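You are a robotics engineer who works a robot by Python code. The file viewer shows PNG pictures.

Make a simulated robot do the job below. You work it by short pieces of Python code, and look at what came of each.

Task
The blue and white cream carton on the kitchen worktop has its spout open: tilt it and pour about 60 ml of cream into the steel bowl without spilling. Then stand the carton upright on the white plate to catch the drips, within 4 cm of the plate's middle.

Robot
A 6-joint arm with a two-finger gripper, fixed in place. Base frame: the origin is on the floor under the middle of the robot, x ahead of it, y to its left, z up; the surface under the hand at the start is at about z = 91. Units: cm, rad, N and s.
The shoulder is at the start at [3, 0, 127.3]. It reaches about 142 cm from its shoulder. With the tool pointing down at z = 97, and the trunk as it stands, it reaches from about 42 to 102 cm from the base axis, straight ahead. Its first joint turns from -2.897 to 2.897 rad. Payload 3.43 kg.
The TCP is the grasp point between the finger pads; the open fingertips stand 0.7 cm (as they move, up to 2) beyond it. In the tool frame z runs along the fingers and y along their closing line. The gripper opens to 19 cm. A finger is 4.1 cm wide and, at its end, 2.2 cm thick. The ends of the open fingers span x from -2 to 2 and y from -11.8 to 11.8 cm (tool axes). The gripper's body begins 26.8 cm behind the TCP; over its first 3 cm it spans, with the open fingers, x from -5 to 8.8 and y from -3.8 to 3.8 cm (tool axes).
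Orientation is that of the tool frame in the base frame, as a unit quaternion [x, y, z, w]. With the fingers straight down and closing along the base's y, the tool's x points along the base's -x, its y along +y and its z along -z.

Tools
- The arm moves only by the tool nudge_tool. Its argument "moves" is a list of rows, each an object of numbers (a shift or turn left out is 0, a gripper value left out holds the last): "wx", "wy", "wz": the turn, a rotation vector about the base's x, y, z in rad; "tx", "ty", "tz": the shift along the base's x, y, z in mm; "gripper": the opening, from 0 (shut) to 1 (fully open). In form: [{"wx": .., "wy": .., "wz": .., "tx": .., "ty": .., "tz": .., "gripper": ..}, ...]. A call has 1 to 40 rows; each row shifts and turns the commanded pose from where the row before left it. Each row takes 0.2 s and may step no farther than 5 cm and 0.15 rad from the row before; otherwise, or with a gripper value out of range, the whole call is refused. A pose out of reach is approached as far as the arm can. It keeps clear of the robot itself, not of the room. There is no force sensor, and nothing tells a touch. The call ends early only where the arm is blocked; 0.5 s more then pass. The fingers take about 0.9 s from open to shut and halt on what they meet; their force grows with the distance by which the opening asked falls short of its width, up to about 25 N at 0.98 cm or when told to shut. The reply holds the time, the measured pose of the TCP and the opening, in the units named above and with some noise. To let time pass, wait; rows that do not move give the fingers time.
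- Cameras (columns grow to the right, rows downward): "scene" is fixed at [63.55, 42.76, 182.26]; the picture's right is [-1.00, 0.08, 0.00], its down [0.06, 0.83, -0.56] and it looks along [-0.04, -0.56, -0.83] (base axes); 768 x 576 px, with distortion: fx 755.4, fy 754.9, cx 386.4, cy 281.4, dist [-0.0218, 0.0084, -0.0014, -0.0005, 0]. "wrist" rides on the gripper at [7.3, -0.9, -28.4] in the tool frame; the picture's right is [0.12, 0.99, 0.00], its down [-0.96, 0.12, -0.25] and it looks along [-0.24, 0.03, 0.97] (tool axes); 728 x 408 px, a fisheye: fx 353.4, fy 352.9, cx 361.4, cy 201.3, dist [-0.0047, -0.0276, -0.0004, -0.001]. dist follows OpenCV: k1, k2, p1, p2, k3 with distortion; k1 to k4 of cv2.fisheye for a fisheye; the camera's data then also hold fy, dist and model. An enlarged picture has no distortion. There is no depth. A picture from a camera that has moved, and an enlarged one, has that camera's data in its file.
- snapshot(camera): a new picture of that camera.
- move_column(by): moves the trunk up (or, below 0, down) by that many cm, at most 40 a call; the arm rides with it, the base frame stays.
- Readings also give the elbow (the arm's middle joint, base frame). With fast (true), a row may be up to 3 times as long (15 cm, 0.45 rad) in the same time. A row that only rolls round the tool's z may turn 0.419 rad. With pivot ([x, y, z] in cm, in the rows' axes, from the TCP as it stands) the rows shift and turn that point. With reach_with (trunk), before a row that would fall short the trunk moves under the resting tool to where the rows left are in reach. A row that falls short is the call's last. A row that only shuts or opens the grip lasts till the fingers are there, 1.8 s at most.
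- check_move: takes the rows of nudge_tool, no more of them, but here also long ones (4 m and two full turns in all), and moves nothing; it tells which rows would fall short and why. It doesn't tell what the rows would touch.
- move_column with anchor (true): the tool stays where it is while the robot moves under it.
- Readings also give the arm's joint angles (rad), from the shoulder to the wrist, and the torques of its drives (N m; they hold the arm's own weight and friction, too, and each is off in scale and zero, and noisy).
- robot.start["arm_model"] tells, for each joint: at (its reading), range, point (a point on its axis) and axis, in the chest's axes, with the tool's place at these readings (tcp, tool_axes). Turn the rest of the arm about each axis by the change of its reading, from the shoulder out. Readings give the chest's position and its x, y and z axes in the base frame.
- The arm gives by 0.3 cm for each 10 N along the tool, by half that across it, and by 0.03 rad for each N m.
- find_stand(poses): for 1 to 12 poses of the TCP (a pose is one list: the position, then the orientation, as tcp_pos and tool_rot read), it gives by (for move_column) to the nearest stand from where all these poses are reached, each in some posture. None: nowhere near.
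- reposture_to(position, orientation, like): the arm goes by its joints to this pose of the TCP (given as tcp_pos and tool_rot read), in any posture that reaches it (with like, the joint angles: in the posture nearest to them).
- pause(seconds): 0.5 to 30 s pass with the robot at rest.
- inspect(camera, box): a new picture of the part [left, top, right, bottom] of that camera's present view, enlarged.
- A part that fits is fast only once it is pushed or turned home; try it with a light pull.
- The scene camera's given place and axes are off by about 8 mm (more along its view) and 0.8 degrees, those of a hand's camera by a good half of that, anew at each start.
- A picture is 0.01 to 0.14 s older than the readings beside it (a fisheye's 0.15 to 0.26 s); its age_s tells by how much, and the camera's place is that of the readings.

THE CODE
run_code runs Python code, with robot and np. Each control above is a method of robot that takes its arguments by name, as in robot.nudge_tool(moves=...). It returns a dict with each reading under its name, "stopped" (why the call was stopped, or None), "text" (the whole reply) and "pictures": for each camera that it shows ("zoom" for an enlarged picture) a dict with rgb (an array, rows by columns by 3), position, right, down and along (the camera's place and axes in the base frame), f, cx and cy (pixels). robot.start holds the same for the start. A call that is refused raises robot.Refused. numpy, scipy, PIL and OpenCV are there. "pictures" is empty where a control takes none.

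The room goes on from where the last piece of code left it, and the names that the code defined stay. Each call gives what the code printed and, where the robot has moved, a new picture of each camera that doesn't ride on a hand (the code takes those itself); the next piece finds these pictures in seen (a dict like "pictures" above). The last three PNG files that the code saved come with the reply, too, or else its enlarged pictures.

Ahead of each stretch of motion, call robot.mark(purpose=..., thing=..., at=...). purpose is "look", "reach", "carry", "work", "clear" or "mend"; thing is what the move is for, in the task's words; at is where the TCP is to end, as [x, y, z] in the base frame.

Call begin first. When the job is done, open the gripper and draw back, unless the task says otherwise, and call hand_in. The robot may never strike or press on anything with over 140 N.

Request:
begin()

```text
The code runs in /workdir/runs/start0.
time: 0.0
tcp_pos: [63.29, -36.84, 130.16]
tool_rot: [0.0, 1.0, 0.0, 0.0]
width: 19.02
joint angles: [0.55, 0.428, 0.0, 1.377, 0.0, 1.339, -0.55]
joint torques: [3.98, -38.03, 1.53, -16.7, 0.23, 0.2, 0.14]
elbow: [26.61, -14.56, 177.3]
trunk travel left (down, up): [-25.0, 19.0]
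chest position: [0.09, -0.06, 127.14]
chest axes: [[1.0, -0.0001, -0.0007], [0.0001, 1.0, 0.0], [0.0007, 0.0, 1.0]]
at 0 s; pictures: scene
```

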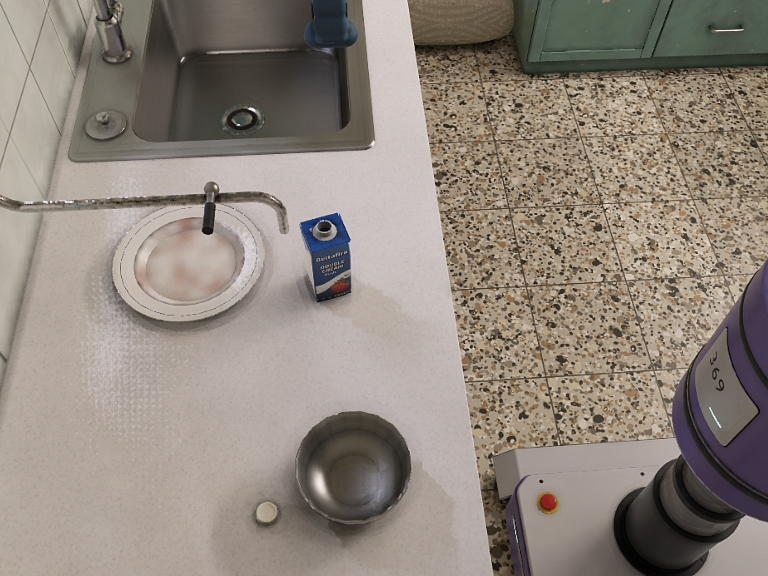

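```python
print(robot.start.keys())
for k,v in robot.start.items():
    if k!='pictures': print(k, v)
p=robot.start['pictures']['scene']
print({k:v for k,v in p.items() if k!='rgb'})
r=robot.inspect(camera='scene', box=[265,195,393,315])
print({k:v for k,v in r['pictures']['zoom'].items() if k!='rgb'}, r['pictures']['zoom']['rgb'].shape)
zc=r['pictures']['zoom']
r2=robot.snapshot(camera='wrist')
w0=r2['pictures']['wrist']
print({k:v for k,v in w0.items() if k!='rgb'})
from PIL import Image
Image.fromarray(zc['rgb']).save('zc.png')
Image.fromarray(w0['rgb']).save('w0.png')
```

```text
dict_keys(['stopped', 'text', 'time', 'tcp_pos', 'tool_rot', 'width', 'joint angles', 'joint torques', 'elbow', 'trunk travel left (down, up)', 'chest position', 'chest axes', 'pictures', 'arm_model'])
stopped None
text time: 0.0
tcp_pos: [63.29, -36.84, 130.16]
tool_rot: [0.0, 1.0, 0.0, 0.0]
width: 19.02
joint angles: [0.55, 0.428, 0.0, 1.377, 0.0, 1.339, -0.55]
joint torques: [3.98, -38.03, 1.53, -16.7, 0.23, 0.2, 0.14]
elbow: [26.61, -14.56, 177.3]
trunk travel left (down, up): [-25.0, 19.0]
chest position: [0.09, -0.06, 127.14]
chest axes: [[1.0, -0.0001, -0.0007], [0.0001, 1.0, 0.0], [0.0007, 0.0, 1.0]]
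time 0.0
tcp_pos [63.29, -36.84, 130.16]
tool_rot [0.0, 1.0, 0.0, 0.0]
width 19.02
joint angles [0.55, 0.428, 0.0, 1.377, 0.0, 1.339, -0.55]
joint torques [3.98, -38.03, 1.53, -16.7, 0.23, 0.2, 0.14]
elbow [26.61, -14.56, 177.3]
trunk travel left (down, up) [-25.0, 19.0]
chest position [0.09, -0.06, 127.14]
chest axes [[1.0, -0.0001, -0.0007], [0.0001, 1.0, 0.0], [0.0007, 0.0, 1.0]]
arm_model {'at': [0.54908, 0.42691, 0.0, 1.37654, 0.0, 1.33814, -0.54908], 'range': [[-2.86234, 2.86234], [-1.46608, 2.05949], [0.0, 0.0], [0.03491, 2.56563], [-2.86234, 2.86234], [-2.00713, 2.00713], [-3.00197, 3.00197]], 'point': [[2.92, 0.0, -17.65], [2.91, 0.0, 0.15], [8.94, -3.69, 15.72], [26.5, -14.45, 50.19], [38.8, -21.98, 51.4], [63.08, -36.83, 44.68], [63.08, -36.83, 37.68]], 'axis': [[0.0007, 0.0, -1.0], [0.5219, 0.853, 0.0003], [0.0, 0.0, 0.0], [0.5219, 0.853, 0.0003], [0.8302, -0.5079, -0.23], [0.5219, 0.853, 0.0003], [0.0007, -0.0001, -1.0]], 'slides': [False, False, False, False, False, False, False], 'tcp': [63.1, -36.84, 3.18], 'tool_axes': [[-1.0, 0.0, -0.0007], [0.0, 1.0, -0.0001], [0.0007, -0.0001, -1.0]]}
{'position': array([ 63.55,  42.76, 182.26]), 'right': array([-0.9972,  0.0754,  0.    ]), 'down': array([ 0.0625,  0.8277, -0.5577]), 'along': array([-0.042 , -0.5561, -0.8301]), 'f': 755.4, 'cx': 386.4, 'cy': 281.4, 'fy': 754.9, 'dist': array([-0.0218,  0.0084, -0.0014, -0.0005,  0.    ]), 'model': 'radial', 'age_s': 0.085}
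{'position': array([ 63.55,  42.76, 182.26]), 'right': array([-0.9972,  0.0754,  0.    ]), 'down': array([ 0.0625,  0.8277, -0.5577]), 'along': array([-0.042 , -0.5561, -0.8301]), 'f': 3621.4, 'cx': 659.3, 'cy': 414.4, 'age_s': 0.085} (576, 768, 3)
{'position': array([ 55.95, -37.67, 158.27]), 'right': array([-1.196e-01,  9.928e-01, -3.000e-04]), 'down': array([0.962 , 0.1159, 0.2471]), 'along': array([ 0.2454,  0.0292, -0.969 ]), 'f': 353.4, 'cx': 361.4, 'cy': 201.3, 'fy': 352.9, 'dist': array([-0.0047, -0.0276, -0.0004, -0.001 ]), 'model': 'fisheye', 'age_s': 0.222}
at 0 s; pictures: zc.png, w0.png
```

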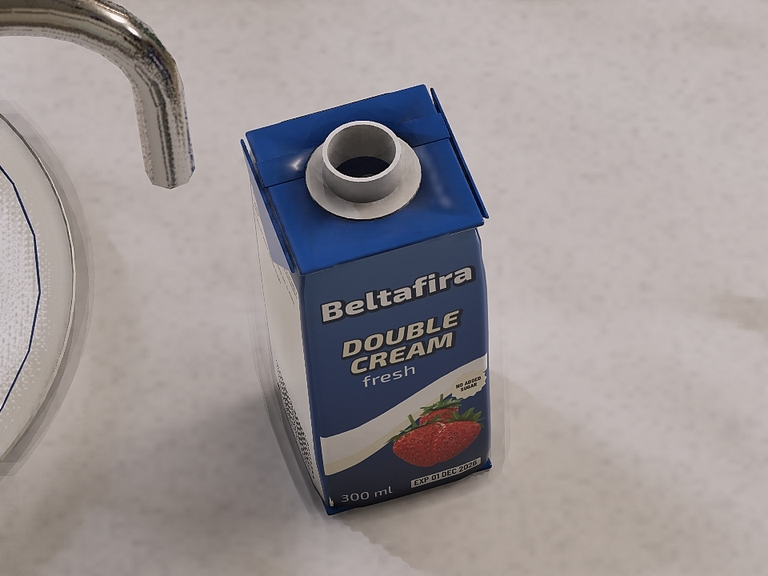

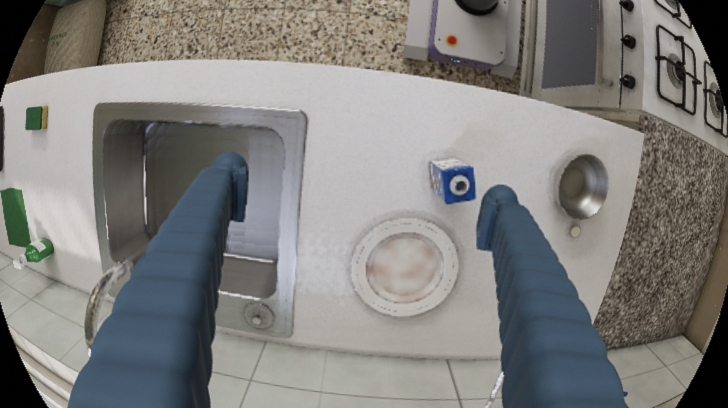

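```python
def ins(cam, box, name):
    r=robot.inspect(camera=cam, box=box); z=r['pictures']['zoom']
    Image.fromarray(z['rgb']).save(name+'.png')
    print(name, {k:v for k,v in z.items() if k!='rgb'}, z['rgb'].shape)
    return z
wc=ins('wrist',[400,145,510,215],'wc')
wb=ins('wrist',[520,140,650,250],'wb')
wp=ins('wrist',[330,200,530,408],'wp')
```

```text
wc {'position': array([ 55.95, -37.67, 158.27]), 'right': array([-1.196e-01,  9.928e-01, -3.000e-04]), 'down': array([0.962 , 0.1159, 0.2471]), 'along': array([ 0.2454,  0.0292, -0.969 ]), 'f': 2124.5, 'cx': -233.6, 'cy': 502.0, 'age_s': 0.222} (728, 728, 3)
wb {'position': array([ 55.95, -37.67, 158.27]), 'right': array([-1.196e-01,  9.928e-01, -3.000e-04]), 'down': array([0.962 , 0.1159, 0.2471]), 'along': array([ 0.2454,  0.0292, -0.969 ]), 'f': 1152.4, 'cx': -556.1, 'cy': 392.5, 'age_s': 0.222} (728, 728, 3)
wp {'position': array([ 55.95, -37.67, 158.27]), 'right': array([-1.196e-01,  9.928e-01, -3.000e-04]), 'down': array([0.962 , 0.1159, 0.2471]), 'along': array([ 0.2454,  0.0292, -0.969 ]), 'f': 972.8, 'cx': 118.3, 'cy': 3.8, 'age_s': 0.222} (728, 728, 3)
at 0 s; pictures: wc.png, wb.png, wp.png
```

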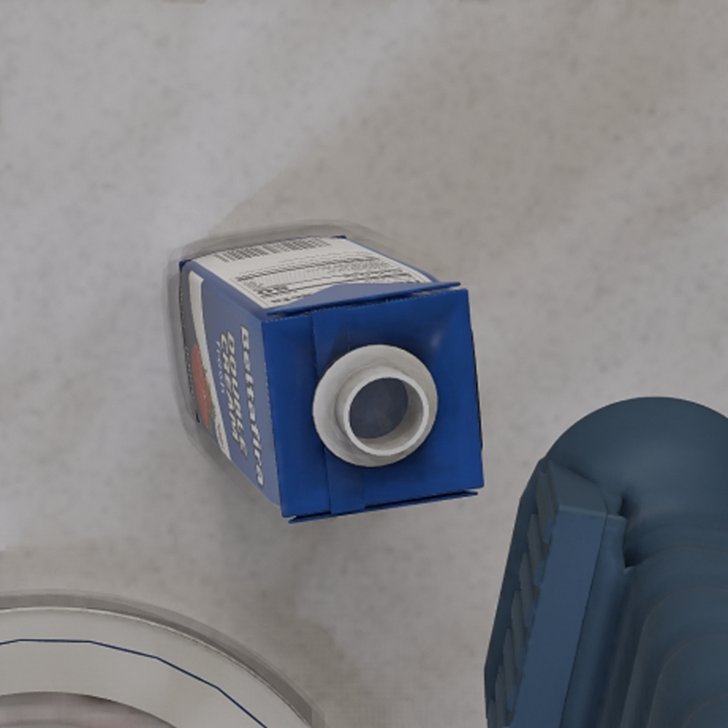

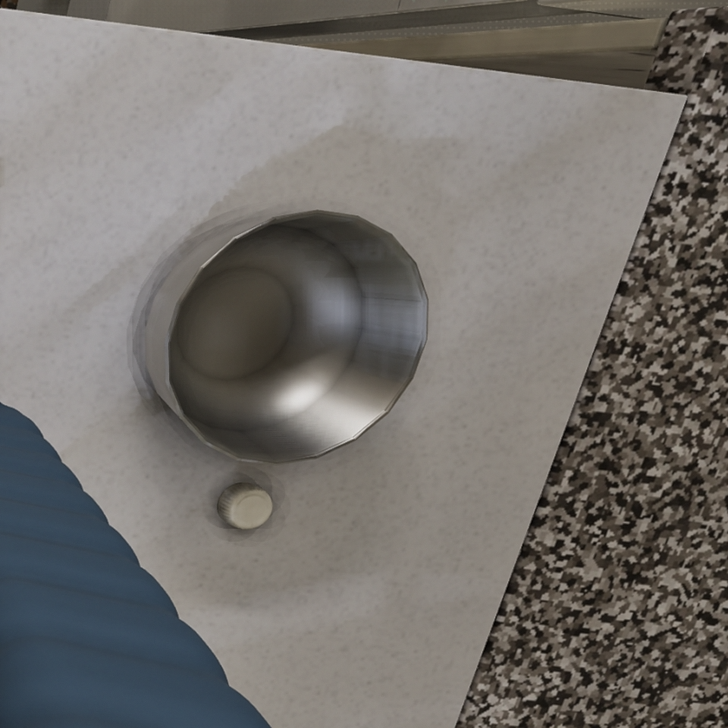

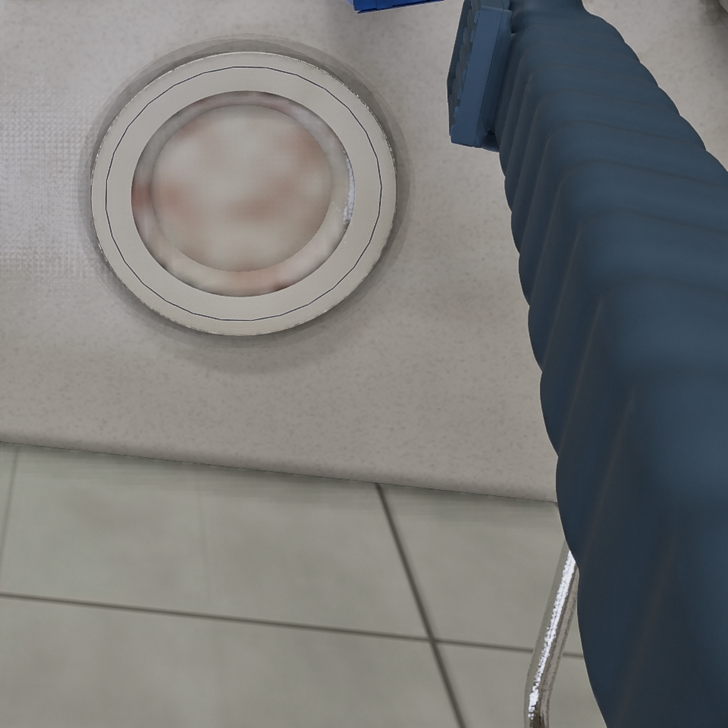

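```python
sb=ins('scene',[240,390,440,540],'sb')
sp=ins('scene',[90,165,310,330],'sp')
st=ins('scene',[0,100,320,340],'st')
```

```text
sb {'position': array([ 63.55,  42.76, 182.26]), 'right': array([-0.9972,  0.0754,  0.    ]), 'down': array([ 0.0625,  0.8277, -0.5577]), 'along': array([-0.042 , -0.5561, -0.8301]), 'f': 2878.3, 'cx': 561.2, 'cy': -414.7, 'age_s': 0.085} (576, 768, 3)
sp {'position': array([ 63.55,  42.76, 182.26]), 'right': array([-0.9972,  0.0754,  0.    ]), 'down': array([ 0.0625,  0.8277, -0.5577]), 'along': array([-0.042 , -0.5561, -0.8301]), 'f': 2626.6, 'cx': 1033.5, 'cy': 405.6, 'age_s': 0.085} (576, 768, 3)
st {'position': array([ 63.55,  42.76, 182.26]), 'right': array([-0.9972,  0.0754,  0.    ]), 'down': array([ 0.0625,  0.8277, -0.5577]), 'along': array([-0.042 , -0.5561, -0.8301]), 'f': 1802.6, 'cx': 926.3, 'cy': 434.5, 'age_s': 0.085} (576, 768, 3)
at 0 s; pictures: sb.png, sp.png, st.png
```

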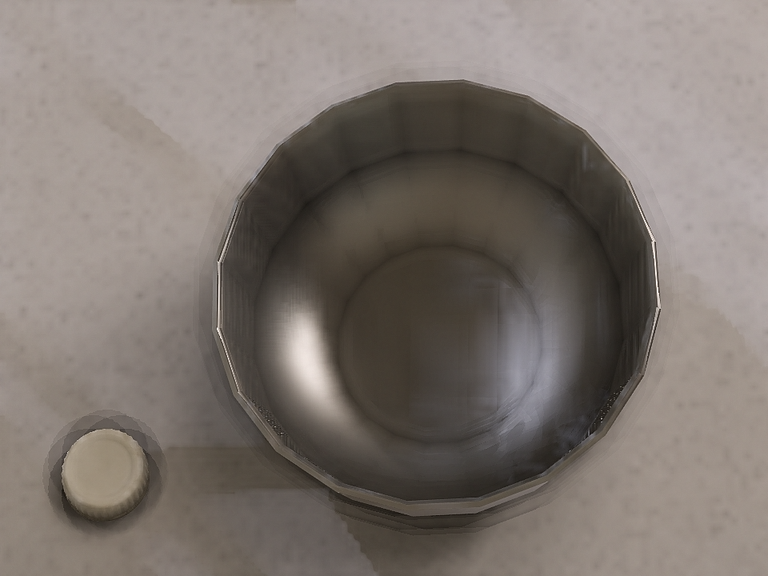

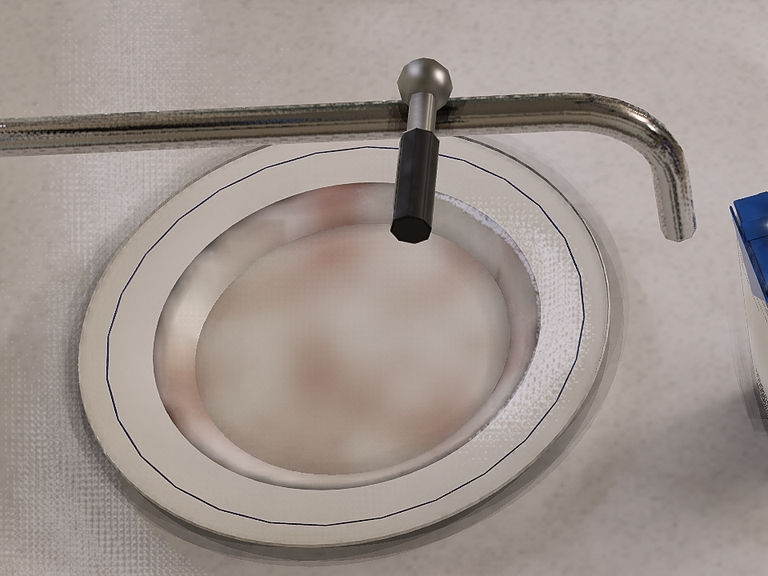

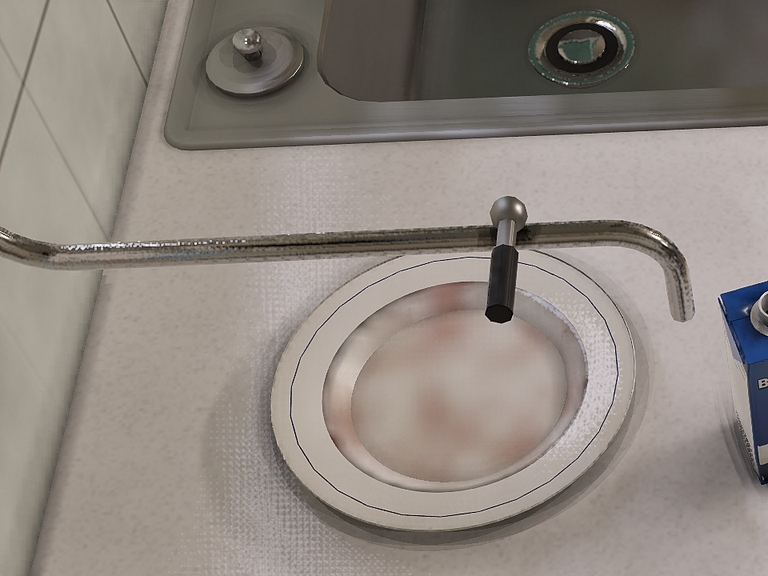

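```python
import cv2
from scipy.spatial.transform import Rotation as Rot
def ray(c,u,v):
    if 'dist' in c:
        K=np.array([[c['f'],0,c['cx']],[0,c['fy'],c['cy']],[0,0,1]])
        pt=np.array([[[u,v]]],float)
        if c['model']=='fisheye': x,y=cv2.fisheye.undistortPoints(pt,K,np.array(c['dist']))[0,0]
        else: x,y=cv2.undistortPoints(pt,K,np.array(c['dist']))[0,0]
    else: x,y=(u-c['cx'])/c['f'],(v-c['cy'])/c['f']
    d=c['right']*x+c['down']*y+c['along']
    return np.array(c['position'],float), d/np.linalg.norm(d)
def onz(c,u,v,z):
    o,d=ray(c,u,v); return o+d*(z-o[2])/d[2]
def tri(*rs):
    A=np.zeros((3,3));b=np.zeros(3)
    for o,d in rs:
        M=np.eye(3)-np.outer(d,d);A+=M;b+=M@o
    p=np.linalg.solve(A,b)
    return p,[round(float(np.linalg.norm(np.cross(p-o,d))),2) for o,d in rs]
def proj(c,p):
    q=np.array(p,float)-c['position']; x,y,z=q@c['right'],q@c['down'],q@c['along']
    if 'dist' in c:
        K=np.array([[c['f'],0,c['cx']],[0,c['fy'],c['cy']],[0,0,1]])
        P=np.array([[[x,y,z]]],float)
        if c['model']=='fisheye': return cv2.fisheye.projectPoints(P,np.zeros(3),np.zeros(3),K,np.array(c['dist']))[0][0,0]
        return cv2.projectPoints(P,np.zeros(3),np.zeros(3),K,np.array(c['dist']))[0][0,0]
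    return np.array([c['cx']+c['f']*x/z,c['cy']+c['f']*y/z])
np.set_printoptions(precision=2,suppress=True)
for n,a,b in [('spout',(361,148),(386,416)),('+x-y',(247,134),(283,517)),('-x-y',(425,85),(263,320)),('-x+y',(484,224),(468,290)),('+x+y',(301,274),(483,487)),('bot -x+y',(491,468),(345,236))]:
    print(n,tri(ray(zc,*a),ray(wc,*b)))
print('cap',tri(ray(sb,103,468),ray(wb,252,508)))
print('bowl bottom',tri(ray(sb,440,343),ray(wb,235,325)))
print('bowl rim',tri(ray(sb,439,291),ray(wb,298,336)))
print('plate',tri(ray(sp,353,348),ray(wp,242,188)))
for z in (91,):
    print(onz(zc,330,515,z),onz(zc,491,468,z),onz(wc,180,262,z),onz(wc,345,236,z))
s0=robot.start['pictures']['scene']
for z in (120,130,135,140,145,150):
    print(z,onz(s0,286,231,z),onz(s0,265,197,z),onz(s0,20,207,z), proj(w0,onz(s0,265,197,z)), proj(w0,onz(s0,20,207,z)))
```

```text
spout (array([ 66.42, -19.9 , 102.72]), [0.72, 0.72])
+x-y (array([ 69.76, -21.74, 101.31]), [0.66, 0.66])
-x-y (array([ 64.52, -23.25, 101.22]), [0.79, 0.79])
-x+y (array([ 63.04, -17.98, 101.47]), [0.81, 0.81])
+x+y (array([ 68.25, -16.51, 101.59]), [0.72, 0.72])
bot -x+y (array([ 63.24, -17.99,  89.02]), [0.9, 0.9])
cap (array([75.03, 14.42, 91.52]), [0.83, 0.83])
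bowl bottom (array([64.21, 10.78, 90.5 ]), [0.89, 0.89])
bowl rim (array([63.96, 10.87, 95.47]), [1.0, 1.0])
plate (array([ 87.41, -24.47,  89.3 ]), [0.58, 0.58])
[ 68.99 -15.52  91.  ] [ 64.12 -16.82  91.  ] [ 63.6  -23.54  91.  ] [ 62.16 -18.49  91.  ]
120 [ 70.33  -6.03 120.  ] [ 72.58 -10.82 120.  ] [ 98.68 -11.41 120.  ] [546.03 273.4 ] [487.82 410.2 ]
130 [ 69.24   1.8  130.  ] [ 71.13  -2.22 130.  ] [ 93.04  -2.71 130.  ] [634.55 297.06] [566.29 422.59]
135 [ 68.7    5.72 135.  ] [ 70.4    2.09 135.  ] [ 90.22   1.64 135.  ] [676.67 307.72] [608.22 425.47]
140 [ 68.15   9.64 140.  ] [ 69.68   6.39 140.  ] [ 87.4    5.99 140.  ] [713.61 316.55] [649.3  424.96]
145 [ 67.61  13.56 145.  ] [ 68.95  10.69 145.  ] [ 84.58  10.34 145.  ] [743.03 322.97] [686.93 420.42]
150 [ 67.06  17.48 150.  ] [ 68.23  15.   150.  ] [ 81.75  14.69 150.  ] [763.51 326.7 ] [718.48 411.67]
at 0 s; pictures: none, as the robot has not moved
```

```python
a1=ins('scene',[270,0,398,96],'a1')
a2=ins('wrist',[430,280,660,408],'a2')
a3=ins('wrist',[440,165,480,205],'a3')
for uv in [(407,0),(440,235),(490,574)]:
    print(onz(s0,*uv,91))
for uv in [(200,60),(400,71),(641,133),(600,330)]:
    print(onz(w0,*uv,91))
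```

```text
a1 {'position': array([ 63.55,  42.76, 182.26]), 'right': array([-1.  ,  0.08,  0.  ]), 'down': array([ 0.06,  0.83, -0.56]), 'along': array([-0.04, -0.56, -0.83]), 'f': 4514.2, 'cx': 697.3, 'cy': 1685.0, 'age_s': 0.085} (576, 768, 3)
a2 {'position': array([ 55.95, -37.67, 158.27]), 'right': array([-0.12,  0.99, -0.  ]), 'down': array([0.96, 0.12, 0.25]), 'along': array([ 0.25,  0.03, -0.97]), 'f': 549.6, 'cx': -110.2, 'cy': 10.2, 'age_s': 0.222} (728, 728, 3)
a3 {'position': array([ 55.95, -37.67, 158.27]), 'right': array([-0.12,  0.99, -0.  ]), 'down': array([0.96, 0.12, 0.25]), 'along': array([ 0.25,  0.03, -0.97]), 'f': 2715.7, 'cx': -418.7, 'cy': 494.9, 'age_s': 0.222} (728, 728, 3)
[ 49.96 -83.87  91.  ]
[ 50.18 -26.23  91.  ]
[50.03 23.32 91.  ]
[ 47.52 -71.65  91.  ]
[ 46.93 -31.46  91.  ]
[47.47 30.68 91.  ]
[102.59  36.67  91.  ]
at 0 s; pictures: a1.png, a2.png, a3.png
```

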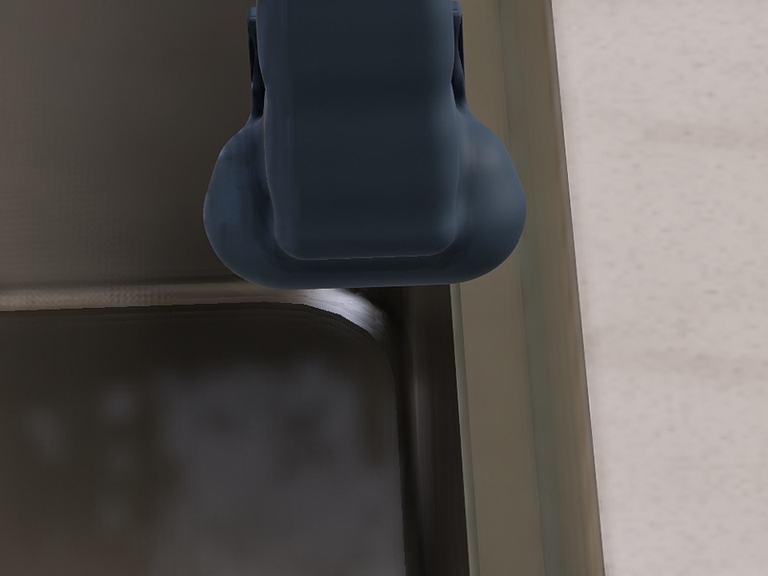

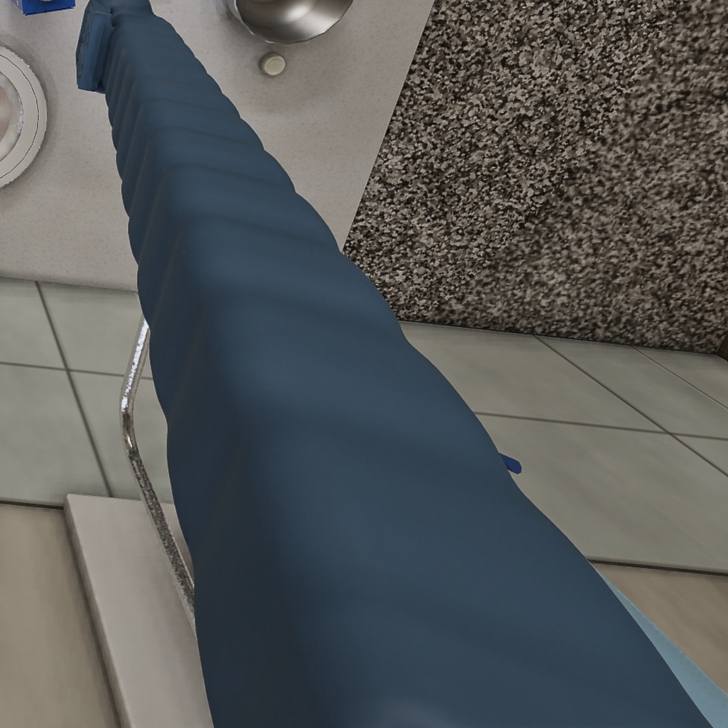

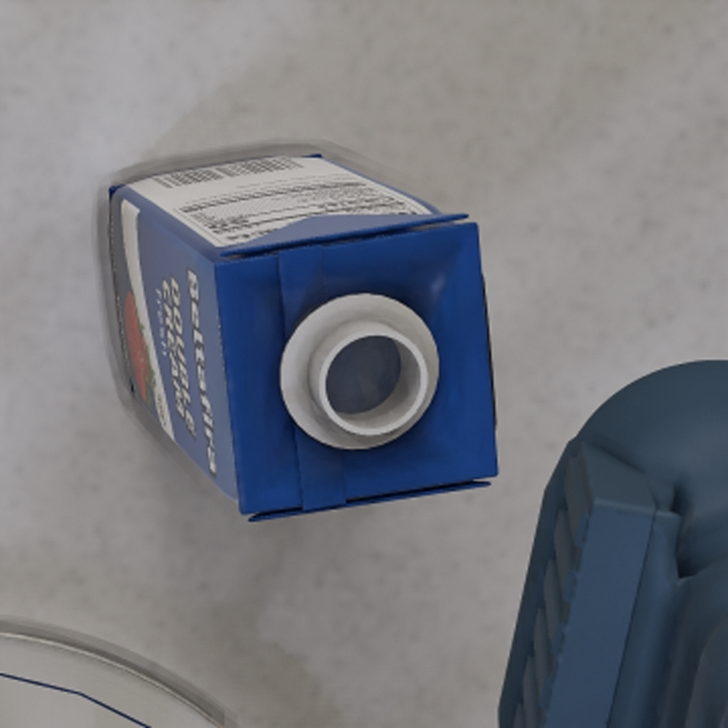

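```python
np.set_printoptions(precision=3,suppress=True)
Image.fromarray(s0['rgb']).resize((1536,1152),Image.LANCZOS).save('s0big.png')
Image.fromarray(w0['rgb']).resize((1456,816),Image.LANCZOS).save('w0big.png')
am=robot.start['arm_model']
def fk(q,dz=0):
    P=np.array(am['tcp'],float); Rm=np.array(am['tool_axes'],float).T
    pts=[np.array(p,float) for p in am['point']]
    allp=[P]+[]
    out=np.array(pts+[P])
    for i in range(6,-1,-1):
        ax=np.array(am['axis'][i],float)
        if not ax.any(): continue
        R=Rot.from_rotvec(ax/np.linalg.norm(ax)*(q[i]-am['at'][i])).as_matrix()
        out[i+1:]=(out[i+1:]-pts[i])@R.T+pts[i]; Rm=R@Rm
    out=out+np.array([0.09,-0.06,127.14+dz])
    return out[-1],Rm,out
def toolR(phi,al):
    phi,al=np.radians(phi),np.radians(al)
    z=np.array([np.cos(al)*np.cos(phi),np.cos(al)*np.sin(phi),-np.sin(al)]); y=np.array([-np.sin(phi),np.cos(phi),0])
    return np.c_[np.cross(y,z),y,z]
from scipy.optimize import least_squares
def ik(p,R,q0,dz=0):
    idx=[0,1,3,4,5,6]
    def f(x):
        q=np.zeros(7);q[idx]=x
        P,Rm,_=fk(q,dz)
        return np.r_[P-p,30*Rot.from_matrix(Rm@R.T).as_rotvec()]
    s=least_squares(f,np.array(q0)[idx]); q=np.zeros(7);q[idx]=s.x
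    return q,np.abs(s.fun).max()
way=[((63.3,-36.8,130.2),0,90),((57,-25,106),14,32),((58,-22.3,100.5),16,20),((65.7,-20,97.5),16,20),((61,-12,102),30,25),((58,2,103),60,55),((59,4,105),60,105),((58,2,103),60,55),((61,-14,102),25,20),((70,-24,102),10,20),((86.5,-24,98.5),5,20),((75,-25,104),5,20)]
for dz in (0,12,18):
    q=np.array(am['at']);print('dz',dz)
    for a,b in zip(way[:-1],way[1:]):
        mx=0
        for t in np.linspace(0,1,6)[1:]:
            p=np.array(a[0])*(1-t)+np.array(b[0])*t
            q,e=ik(p,toolR(a[1]*(1-t)+b[1]*t,a[2]*(1-t)+b[2]*t),q,dz); mx=max(mx,q[3])
        o=fk(q,dz)[2]
        print(b,q.round(2),round(e,2),'maxq4',round(mx,2),'elbow',o[3].round(0),'wrist',o[5].round(0))
```

```text
dz 0
((57, -25, 106), 14, 32) [ 1.03  0.62  0.    2.58  1.89  1.03 -3.2 ] 0.0 maxq4 2.58 elbow [ 22. -32. 171.] wrist [ 23. -34. 128.]
((58, -22.3, 100.5), 16, 20) [ 1.08  0.96  0.    2.56  1.9   1.32 -3.53] 0.0 maxq4 2.59 elbow [ 26. -44. 156.] wrist [ 21. -33. 115.]
((65.7, -20, 97.5), 16, 20) [ 0.88  1.02  0.    2.49  2.07  1.38 -3.48] 0.0 maxq4 2.55 elbow [ 35. -39. 153.] wrist [ 28. -31. 112.]
((61, -12, 102), 30, 25) [ 0.88  0.83  0.    2.54  1.83  1.18 -3.38] 0.0 maxq4 2.54 elbow [ 32. -35. 162.] wrist [ 28. -31. 120.]
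((58, 2, 103), 60, 55) [ 0.41  0.46  0.    2.37  1.25  0.64 -2.6 ] 0.0 maxq4 2.51 elbow [ 30. -12. 176.] wrist [ 46. -19. 137.]
((59, 4, 105), 60, 105) [-0.21  0.51  0.    1.93 -0.25  0.9  -0.66] 0.0 maxq4 2.32 elbow [ 34.   7. 175.] wrist [ 64.  13. 145.]
((58, 2, 103), 60, 55) [ 0.41  0.46  0.    2.37  1.25  0.64 -2.6 ] 0.0 maxq4 2.37 elbow [ 30. -12. 176.] wrist [ 46. -19. 137.]
((61, -14, 102), 25, 20) [ 0.93  0.92  0.    2.56  1.88  1.31 -3.49] 0.0 maxq4 2.56 elbow [ 32. -39. 158.] wrist [ 26. -30. 116.]
((70, -24, 102), 10, 20) [ 0.82  0.9   0.    2.47  2.2   1.35 -3.34] 0.0 maxq4 2.55 elbow [ 35. -35. 159.] wrist [ 32. -31. 116.]
((86.5, -24, 98.5), 5, 20) [ 0.55  0.97  0.    2.21  2.51  1.25 -3.17] 0.0 maxq4 2.43 elbow [ 45. -26. 156.] wrist [ 48. -27. 113.]
((75, -25, 104), 5, 20) [ 0.71  0.85  0.    2.45  2.38  1.33 -3.26] 0.0 maxq4 2.45 elbow [ 38. -30. 161.] wrist [ 36. -28. 118.]
dz 12
((57, -25, 106), 14, 32) [ 1.04  0.92  0.    2.54  2.03  1.13 -3.48] 0.0 maxq4 2.54 elbow [ 28. -41. 170.] wrist [ 23. -34. 128.]
((58, -22.3, 100.5), 16, 20) [ 1.08  1.23  0.    2.44  1.93  1.37 -3.67] 0.0 maxq4 2.53 elbow [ 29. -49. 154.] wrist [ 21. -33. 115.]
((65.7, -20, 97.5), 16, 20) [ 0.88  1.27  0.    2.36  2.09  1.44 -3.59] 0.0 maxq4 2.43 elbow [ 38. -43. 152.] wrist [ 28. -31. 112.]
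((61, -12, 102), 30, 25) [ 0.88  1.11  0.    2.45  1.9   1.24 -3.57] 0.0 maxq4 2.45 elbow [ 37. -41. 161.] wrist [ 28. -31. 120.]
((58, 2, 103), 60, 55) [ 0.41  0.71  0.    2.39  1.62  0.61 -3.06] 0.0 maxq4 2.45 elbow [ 40. -16. 180.] wrist [ 46. -19. 137.]
((59, 4, 105), 60, 105) [-0.21  0.67  0.    1.99 -0.31  0.68 -0.57] 0.0 maxq4 2.36 elbow [ 41.   8. 181.] wrist [ 64.  13. 145.]
((58, 2, 103), 60, 55) [ 0.41  0.71  0.    2.39  1.62  0.61 -3.06] 0.0 maxq4 2.39 elbow [ 40. -16. 180.] wrist [ 46. -19. 137.]
((61, -14, 102), 25, 20) [ 0.93  1.19  0.    2.45  1.92  1.36 -3.64] 0.0 maxq4 2.46 elbow [ 36. -44. 156.] wrist [ 26. -30. 116.]
((70, -24, 102), 10, 20) [ 0.82  1.17  0.    2.37  2.22  1.45 -3.47] 0.0 maxq4 2.43 elbow [ 40. -40. 158.] wrist [ 32. -31. 116.]
((86.5, -24, 98.5), 5, 20) [ 0.55  1.2   0.    2.1   2.53  1.35 -3.24] 0.0 maxq4 2.32 elbow [ 50. -29. 156.] wrist [ 48. -27. 113.]
((75, -25, 104), 5, 20) [ 0.71  1.12  0.    2.35  2.4   1.46 -3.37] 0.0 maxq4 2.35 elbow [ 43. -35. 160.] wrist [ 36. -28. 118.]
dz 18
((57, -25, 106), 14, 32) [ 1.04  1.06  0.    2.49  2.06  1.17 -3.57] 0.0 maxq4 2.5 elbow [ 29. -45. 169.] wrist [ 23. -34. 128.]
((58, -22.3, 100.5), 16, 20) [ 1.08  1.35  0.    2.36  1.93  1.39 -3.7 ] 0.0 maxq4 2.47 elbow [ 30. -50. 153.] wrist [ 21. -33. 115.]
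((65.7, -20, 97.5), 16, 20) [ 0.88  1.39  0.    2.27  2.09  1.45 -3.61] 0.0 maxq4 2.34 elbow [ 39. -44. 151.] wrist [ 28. -31. 112.]
((61, -12, 102), 30, 25) [ 0.88  1.23  0.    2.38  1.92  1.26 -3.63] 0.0 maxq4 2.38 elbow [ 38. -43. 160.] wrist [ 28. -31. 120.]
((58, 2, 103), 60, 55) [ 0.41  0.84  0.    2.37  1.78  0.62 -3.26] 0.0 maxq4 2.4 elbow [ 45. -18. 180.] wrist [ 46. -19. 137.]
((59, 4, 105), 60, 105) [-0.21  0.76  0.    2.   -0.35  0.59 -0.52] 0.0 maxq4 2.36 elbow [ 45.   9. 183.] wrist [ 64.  13. 145.]
((58, 2, 103), 60, 55) [ 0.41  0.84  0.    2.37  1.78  0.62 -3.26] 0.0 maxq4 2.37 elbow [ 45. -18. 180.] wrist [ 46. -19. 137.]
((61, -14, 102), 25, 20) [ 0.93  1.32  0.    2.37  1.92  1.37 -3.68] 0.0 maxq4 2.4 elbow [ 37. -45. 155.] wrist [ 26. -30. 116.]
((70, -24, 102), 10, 20) [ 0.82  1.28  0.    2.29  2.23  1.47 -3.5 ] 0.0 maxq4 2.36 elbow [ 41. -41. 157.] wrist [ 32. -31. 116.]
((86.5, -24, 98.5), 5, 20) [ 0.55  1.31  0.    2.03  2.54  1.38 -3.26] 0.0 maxq4 2.25 elbow [ 51. -29. 156.] wrist [ 48. -27. 113.]
((75, -25, 104), 5, 20) [ 0.71  1.24  0.    2.28  2.4   1.5  -3.41] 0.0 maxq4 2.28 elbow [ 45. -36. 160.] wrist [ 36. -28. 118.]
at 0 s; pictures: s0big.png, w0big.png
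```

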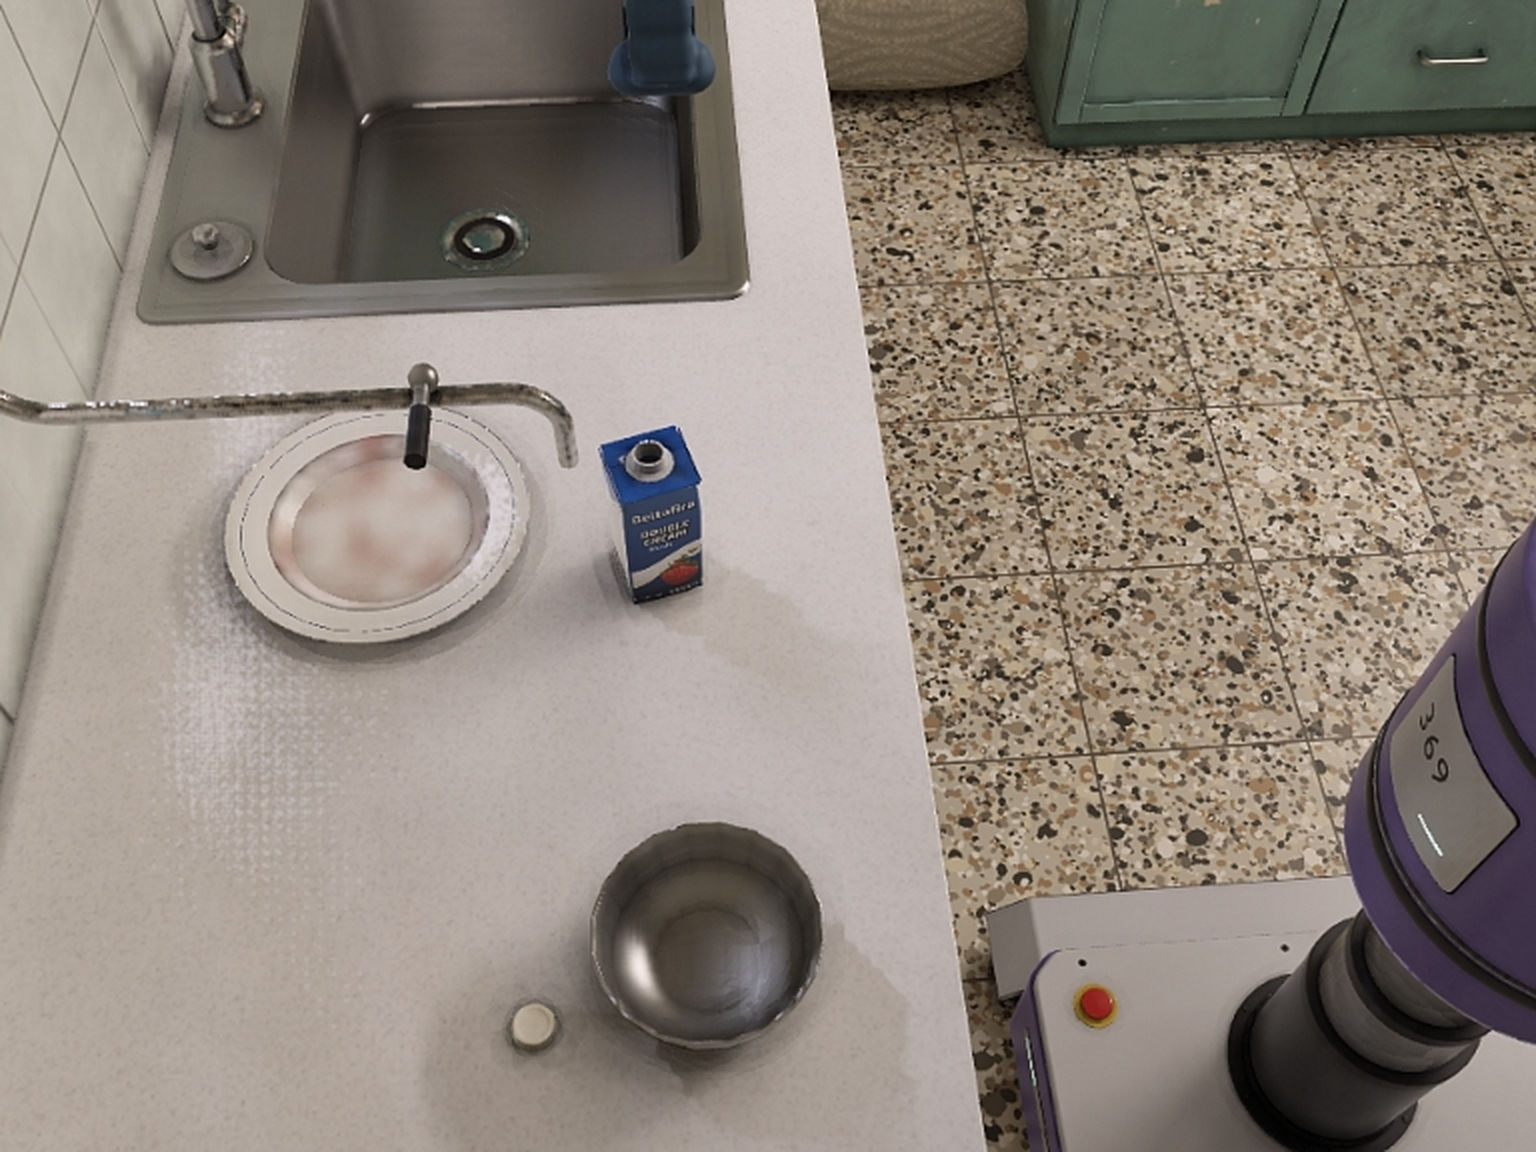

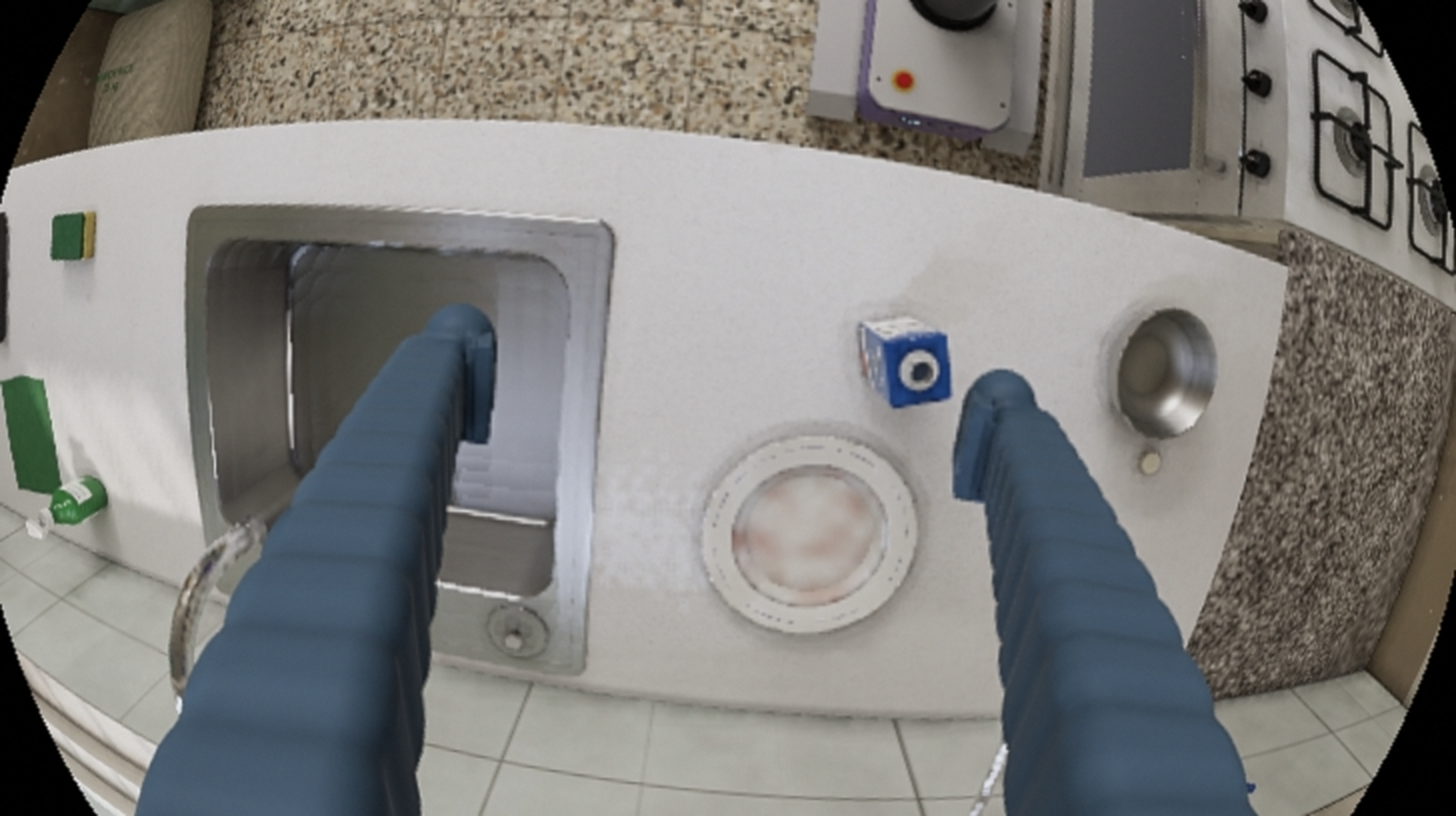

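```python
def toolU(phi,al):
    R=toolR(phi,al); return R@np.diag([-1,-1,1])
for dz in (8,12,16):
  for phi in (45,60,75):
    e1=np.array([np.cos(np.radians(phi)),np.sin(np.radians(phi)),0]); up=np.array([0,0,1.])
    q=np.array([0.6,0.9,0,2.4,1.8,1.0,-0.3]); print('dz',dz,'phi',phi)
    L=np.array([63,10.5,0])-1.5*e1
    s=''
    for th in (20,35,50,60,70,80,90):
        t=np.radians(th); ax=np.sin(t)*e1+np.cos(t)*up; lat=np.cos(t)*e1-np.sin(t)*up
        lip=L+up*(97.5+max(2.5,min(13.5*np.cos(t)+1.7*np.sin(t)+1, 5.5/np.tan(t+1e-6)+1.7/np.sin(t)+1)))
        p=lip-7*ax-1.0*lat
        q,e=ik(p,toolU(phi,20+th),q,dz); s+=f'  {th}:'+str(q[3:].round(2))
    print(s)
```

```text
dz 8 phi 45
  20:[ 2.61  2.06  0.95 -0.21]  35:[2.55 2.05 0.6  0.05]  50:[2.43 1.73 0.27 0.54]  60:[2.33 0.68 0.2  1.69]  70:[2.2  0.   0.37 2.44]  80:[ 2.07 -0.18  0.6   2.68]  90:[ 1.92 -0.25  0.83  2.78]
dz 8 phi 60
  20:[2.39 1.6  0.87 0.04]  35:[2.37 1.52 0.6  0.3 ]  50:[2.31 1.19 0.35 0.78]  60:[2.25 0.56 0.29 1.51]  70:[2.16 0.   0.39 2.15]  80:[ 2.06 -0.25  0.57  2.47]  90:[ 1.94 -0.36  0.78  2.63]
dz 8 phi 75
  20:[2.16 1.21 0.93 0.26]  35:[2.18 1.1  0.7  0.49]  50:[2.18 0.85 0.47 0.86]  60:[2.16 0.46 0.39 1.33]  70:[2.11 0.   0.43 1.87]  80:[ 2.05 -0.31  0.55  2.26]  90:[ 1.97 -0.47  0.71  2.48]
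dz 12 phi 45
  20:[ 2.6   2.12  1.   -0.31]  35:[ 2.55  2.17  0.65 -0.1 ]  50:[2.44 2.04 0.3  0.22]  60:[2.33 1.07 0.14 1.3 ]  70:[2.21 0.   0.29 2.44]  80:[ 2.07 -0.2   0.53  2.7 ]  90:[ 1.92 -0.27  0.76  2.8 ]
dz 12 phi 60
  20:[ 2.38  1.67  0.88 -0.06]  35:[2.37 1.64 0.6  0.14]  50:[2.32 1.42 0.33 0.53]  60:[2.26 0.75 0.23 1.31]  70:[2.17 0.   0.32 2.15]  80:[ 2.07 -0.28  0.51  2.51]  90:[ 1.95 -0.38  0.72  2.66]
dz 12 phi 75
  20:[2.15 1.26 0.91 0.19]  35:[2.19 1.18 0.67 0.38]  50:[2.19 0.97 0.42 0.72]  60:[2.16 0.56 0.33 1.23]  70:[2.12 0.   0.35 1.87]  80:[ 2.06 -0.35  0.48  2.31]  90:[ 1.98 -0.51  0.65  2.53]
dz 16 phi 45
  20:[ 2.57  2.16  1.04 -0.39]  35:[ 2.54  2.26  0.7  -0.22]  50:[ 2.43  2.26  0.35 -0.01]  60:[2.34 1.68 0.12 0.68]  70:[ 2.21  3.14 -0.21 -0.7 ]  80:[ 2.07  2.91 -0.46 -0.41]  90:[ 1.92  2.86 -0.71 -0.32]
dz 16 phi 60
  20:[ 2.36  1.72  0.88 -0.15]  35:[2.37 1.76 0.61 0.01]  50:[2.32 1.66 0.33 0.29]  60:[2.26 1.04 0.18 1.01]  70:[2.17 0.   0.24 2.15]  80:[ 2.07 -0.32  0.44  2.55]  90:[ 1.94 -0.41  0.66  2.7 ]
dz 16 phi 75
  20:[2.14 1.3  0.89 0.12]  35:[2.18 1.27 0.64 0.27]  50:[2.18 1.12 0.39 0.56]  60:[2.17 0.7  0.27 1.08]  70:[2.12 0.   0.28 1.87]  80:[ 2.06 -0.4   0.42  2.36]  90:[ 1.98 -0.55  0.6   2.59]
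at 0 s; pictures: none, as the robot has not moved
```

```python
from scipy.spatial.transform import Slerp
UP=np.array([0,0,1.])
cmdP=np.array([63.29,-36.84,130.16]); cmdR=Rot.from_quat([0,1,0,0]).as_matrix()
def rows_from(poses,P0,R0):
    rows=[];P,R=P0,R0
    for p,r,g in poses:
        w=Rot.from_matrix(r@R.T).as_rotvec(); d=(p-P)*10
        row=dict(wx=float(w[0]),wy=float(w[1]),wz=float(w[2]),tx=float(d[0]),ty=float(d[1]),tz=float(d[2]))
        if g is not None: row['gripper']=float(g)
        rows.append(row);P,R=p,r
    return rows
def ease(n,r=0.25):
    t=(np.arange(n)+0.5)/n
    v=np.minimum(1,np.minimum(t,1-t)/r); v=np.sin(v*np.pi/2)
    return np.cumsum(v)/v.sum()
def bez(pts,t):
    pts=[np.array(p,float) for p in pts]
    while len(pts)>1: pts=[a*(1-t)+b*t for a,b in zip(pts[:-1],pts[1:])]
    return pts[0]
DZ=16
R1=toolU(16,15); G=np.array([65.4,-20,96.8]); P1=G-11.5*R1[:,2]
qa,_=ik(cmdP,cmdR,am['at'],DZ); qb,e=ik(P1,R1,[1.08,1.35,0,2.36,1.93,1.39,-0.5],DZ)
print(qa,qb,e,P1)
sl=Slerp([0,1],Rot.from_matrix([cmdR,R1])); print('geodesic',Rot.from_matrix(R1@cmdR.T).as_rotvec())
for mode in ('slerp','joint'):
    poses=[];q=qa.copy()
    for s in ease(30,0.2):
        R=sl(s).as_matrix() if mode=='slerp' else fk(qa*(1-s)+qb*s,DZ)[1]
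        p=bez([cmdP,(58,-33,120),(54,-25,106),P1],s)
        poses.append((p,R,1-(1-10.5/19)*min(1,s*1.5)))
    poses[-1]=(P1,R1,poses[-1][2])
    rows=rows_from(poses,cmdP,cmdR)
    print(mode,max(np.linalg.norm([r['wx'],r['wy'],r['wz']]) for r in rows))
    for i,(p,R,g) in enumerate(poses):
        q,e=ik(p,R,q,DZ)
        if i%3==2: o=fk(q,DZ)[2]; print(i,p.round(1),q.round(2),'wrist',o[5].round(0),'elbow',o[3].round(0))
    globals()['poses_'+mode]=poses
```

```text
[ 0.548  0.513  0.     1.621 -0.     1.009 -0.547] [ 1.202  1.399  0.     2.339  1.793  1.404 -0.603] 1.4210854715202004e-14 [ 54.722 -23.062  99.776]
geodesic [ 1.771  0.249 -2.308]
slerp 0.11380229656165262
2 [ 62.6 -36.3 128.8] [ 0.58  0.54  0.    1.61  0.07  1.04 -0.52] wrist [ 63. -40. 170.] elbow [ 31. -18. 190.]
5 [ 61.  -34.9 125.4] [ 0.67  0.61  0.    1.6   0.24  1.1  -0.45] wrist [ 61. -46. 165.] elbow [ 31. -23. 187.]
8 [ 59.4 -33.1 121.4] [ 0.77  0.69  0.    1.64  0.43  1.13 -0.39] wrist [ 56. -52. 158.] elbow [ 31. -28. 185.]
11 [ 58.  -31.2 117.4] [ 0.87  0.76  0.    1.72  0.62  1.13 -0.35] wrist [ 50. -55. 150.] elbow [ 31. -33. 181.]
14 [ 56.8 -29.2 113.5] [ 0.96  0.85  0.    1.83  0.82  1.12 -0.36] wrist [ 43. -57. 141.] elbow [ 29. -38. 178.]
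17 [ 55.8 -27.4 109.7] [ 1.05  0.95  0.    1.95  1.04  1.11 -0.4 ] wrist [ 35. -55. 132.] elbow [ 27. -43. 173.]
20 [ 55.1 -25.7 106.2] [ 1.13  1.07  0.    2.07  1.27  1.13 -0.46] wrist [ 27. -51. 124.] elbow [ 25. -47. 167.]
23 [ 54.7 -24.3 103. ] [ 1.18  1.21  0.    2.19  1.51  1.21 -0.54] wrist [ 21. -45. 117.] elbow [ 24. -51. 159.]
26 [ 54.7 -23.3 100.6] [ 1.21  1.34  0.    2.3   1.71  1.33 -0.59] wrist [ 17. -37. 112.] elbow [ 23. -53. 152.]
29 [ 54.7 -23.1  99.8] [ 1.2   1.4   0.    2.34  1.79  1.4  -0.6 ] wrist [ 16. -34. 111.] elbow [ 24. -53. 149.]
joint 0.11801348121541042
2 [ 62.6 -36.3 128.8] [ 0.59  0.57  0.    1.56  0.07  1.1  -0.55] wrist [ 64. -41. 170.] elbow [ 32. -19. 189.]
5 [ 61.  -34.9 125.4] [ 0.68  0.7   0.    1.45  0.23  1.29 -0.52] wrist [ 64. -49. 164.] elbow [ 34. -25. 184.]
8 [ 59.4 -33.1 121.4] [ 0.78  0.84  0.    1.4   0.4   1.42 -0.46] wrist [ 61. -58. 155.] elbow [ 35. -32. 178.]
11 [ 58.  -31.2 117.4] [ 0.88  0.96  0.    1.44  0.57  1.47 -0.39] wrist [ 55. -63. 144.] elbow [ 34. -38. 172.]
14 [ 56.8 -29.2 113.5] [ 0.97  1.06  0.    1.54  0.75  1.46 -0.35] wrist [ 47. -65. 133.] elbow [ 32. -43. 167.]
17 [ 55.8 -27.4 109.7] [ 1.07  1.15  0.    1.7   0.94  1.42 -0.34] wrist [ 37. -62. 123.] elbow [ 29. -47. 163.]
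20 [ 55.1 -25.7 106.2] [ 1.15  1.23  0.    1.88  1.15  1.36 -0.39] wrist [ 28. -56. 115.] elbow [ 26. -50. 158.]
23 [ 54.7 -24.3 103. ] [ 1.21  1.31  0.    2.08  1.4   1.33 -0.48] wrist [ 21. -47. 111.] elbow [ 23. -53. 154.]
26 [ 54.7 -23.3 100.6] [ 1.22  1.37  0.    2.26  1.67  1.36 -0.57] wrist [ 17. -38. 110.] elbow [ 23. -53. 150.]
29 [ 54.7 -23.1  99.8] [ 1.2   1.4   0.    2.34  1.79  1.4  -0.6 ] wrist [ 16. -34. 111.] elbow [ 24. -53. 149.]
at 0 s; pictures: none, as the robot has not moved
```

```python
robot.mark(purpose='reach',thing='cream carton',at=[65.4,-20,96.8])
r=robot.move_column(by=16,anchor=True); print(r['text'])
rows=rows_from(poses_slerp,cmdP,cmdR)
c=robot.check_move(moves=rows); print(c['text'])
```

```text
time: 3.0
tcp_pos: [63.38, -36.82, 129.92]
tool_rot: [0.0, 1.0, 0.0, -0.001]
width: 19.02
joint angles: [0.548, 0.511, 0.0, 1.621, -0.002, 1.009, -0.548]
joint torques: [3.44, -41.85, 1.05, -15.9, 0.35, 0.16, 0.4]
elbow: [30.42, -16.54, 190.68]
trunk travel left (down, up): [-41.0, 3.0]
chest position: [0.16, -0.03, 143.16]
chest axes: [[1.0, -0.0001, -0.0008], [0.0001, 1.0, 0.0001], [0.0008, -0.0001, 1.0]]
every row is in reach
at 3 s; pictures: scene
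```

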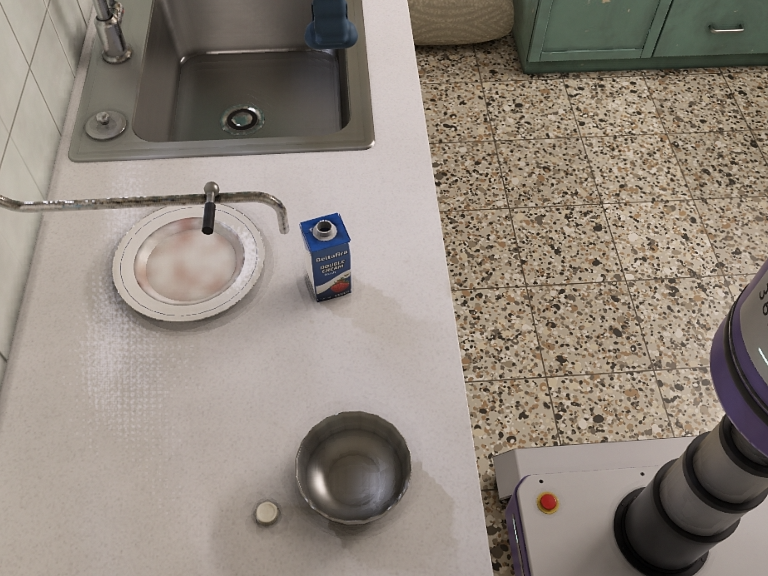

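```python
def go(poses,**kw):
    global cmdP,cmdR,last
    rows=rows_from(poses,cmdP,cmdR)
    last=robot.nudge_tool(moves=rows,**kw)
    cmdP,cmdR=poses[-1][0].copy(),poses[-1][1].copy()
    if last['stopped']: print('STOPPED',last['stopped'])
    return last
def err(r):
    return np.array(r['tcp_pos'])-cmdP, Rot.from_matrix(Rot.from_quat(r['tool_rot']).as_matrix()@cmdR.T).as_rotvec()
r=go(poses_slerp); print(r['text'],err(r), list(r['pictures'].keys()))
r1=robot.snapshot(camera='wrist'); w1=r1['pictures']['wrist']; print(err(r1))
Image.fromarray(w1['rgb']).resize((1456,816),Image.LANCZOS).save('w1big.png')
```

```text
time: 10.1
tcp_pos: [54.73, -23.18, 99.81]
tool_rot: [0.786, 0.111, 0.602, -0.086]
width: 10.57
joint angles: [1.201, 1.393, 0.0, 2.34, 1.791, 1.4, -0.597]
joint torques: [3.47, -42.08, 2.43, 4.24, -0.79, 1.68, 0.31]
elbow: [23.46, -53.15, 149.02]
joints allow a turn about the tool's z of: [3.491, -2.269]
trunk travel left (down, up): [-41.0, 3.0]
chest position: [0.11, -0.03, 143.16]
chest axes: [[1.0, 0.0, -0.0005], [0.0, 1.0, 0.0001], [0.0005, -0.0001, 1.0]] (array([ 0.008, -0.118,  0.034]), array([0.001, 0.002, 0.003])) []
Traceback (most recent call last):
  File "code10", line 11, in <module>
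    r1=robot.snapshot(camera='wrist'); w1=r1['pictures']['wrist']; print(err(r1))
                                                                         ~~~^^^^
  File "code10", line 9, in err
    return np.array(r['tcp_pos'])-cmdP, Rot.from_matrix(Rot.from_quat(r['tool_rot']).as_matrix()@cmdR.T).as_rotvec()
                    ~^^^^^^^^^^^
KeyError: 'tcp_pos'
at 10 s; pictures: scene
```

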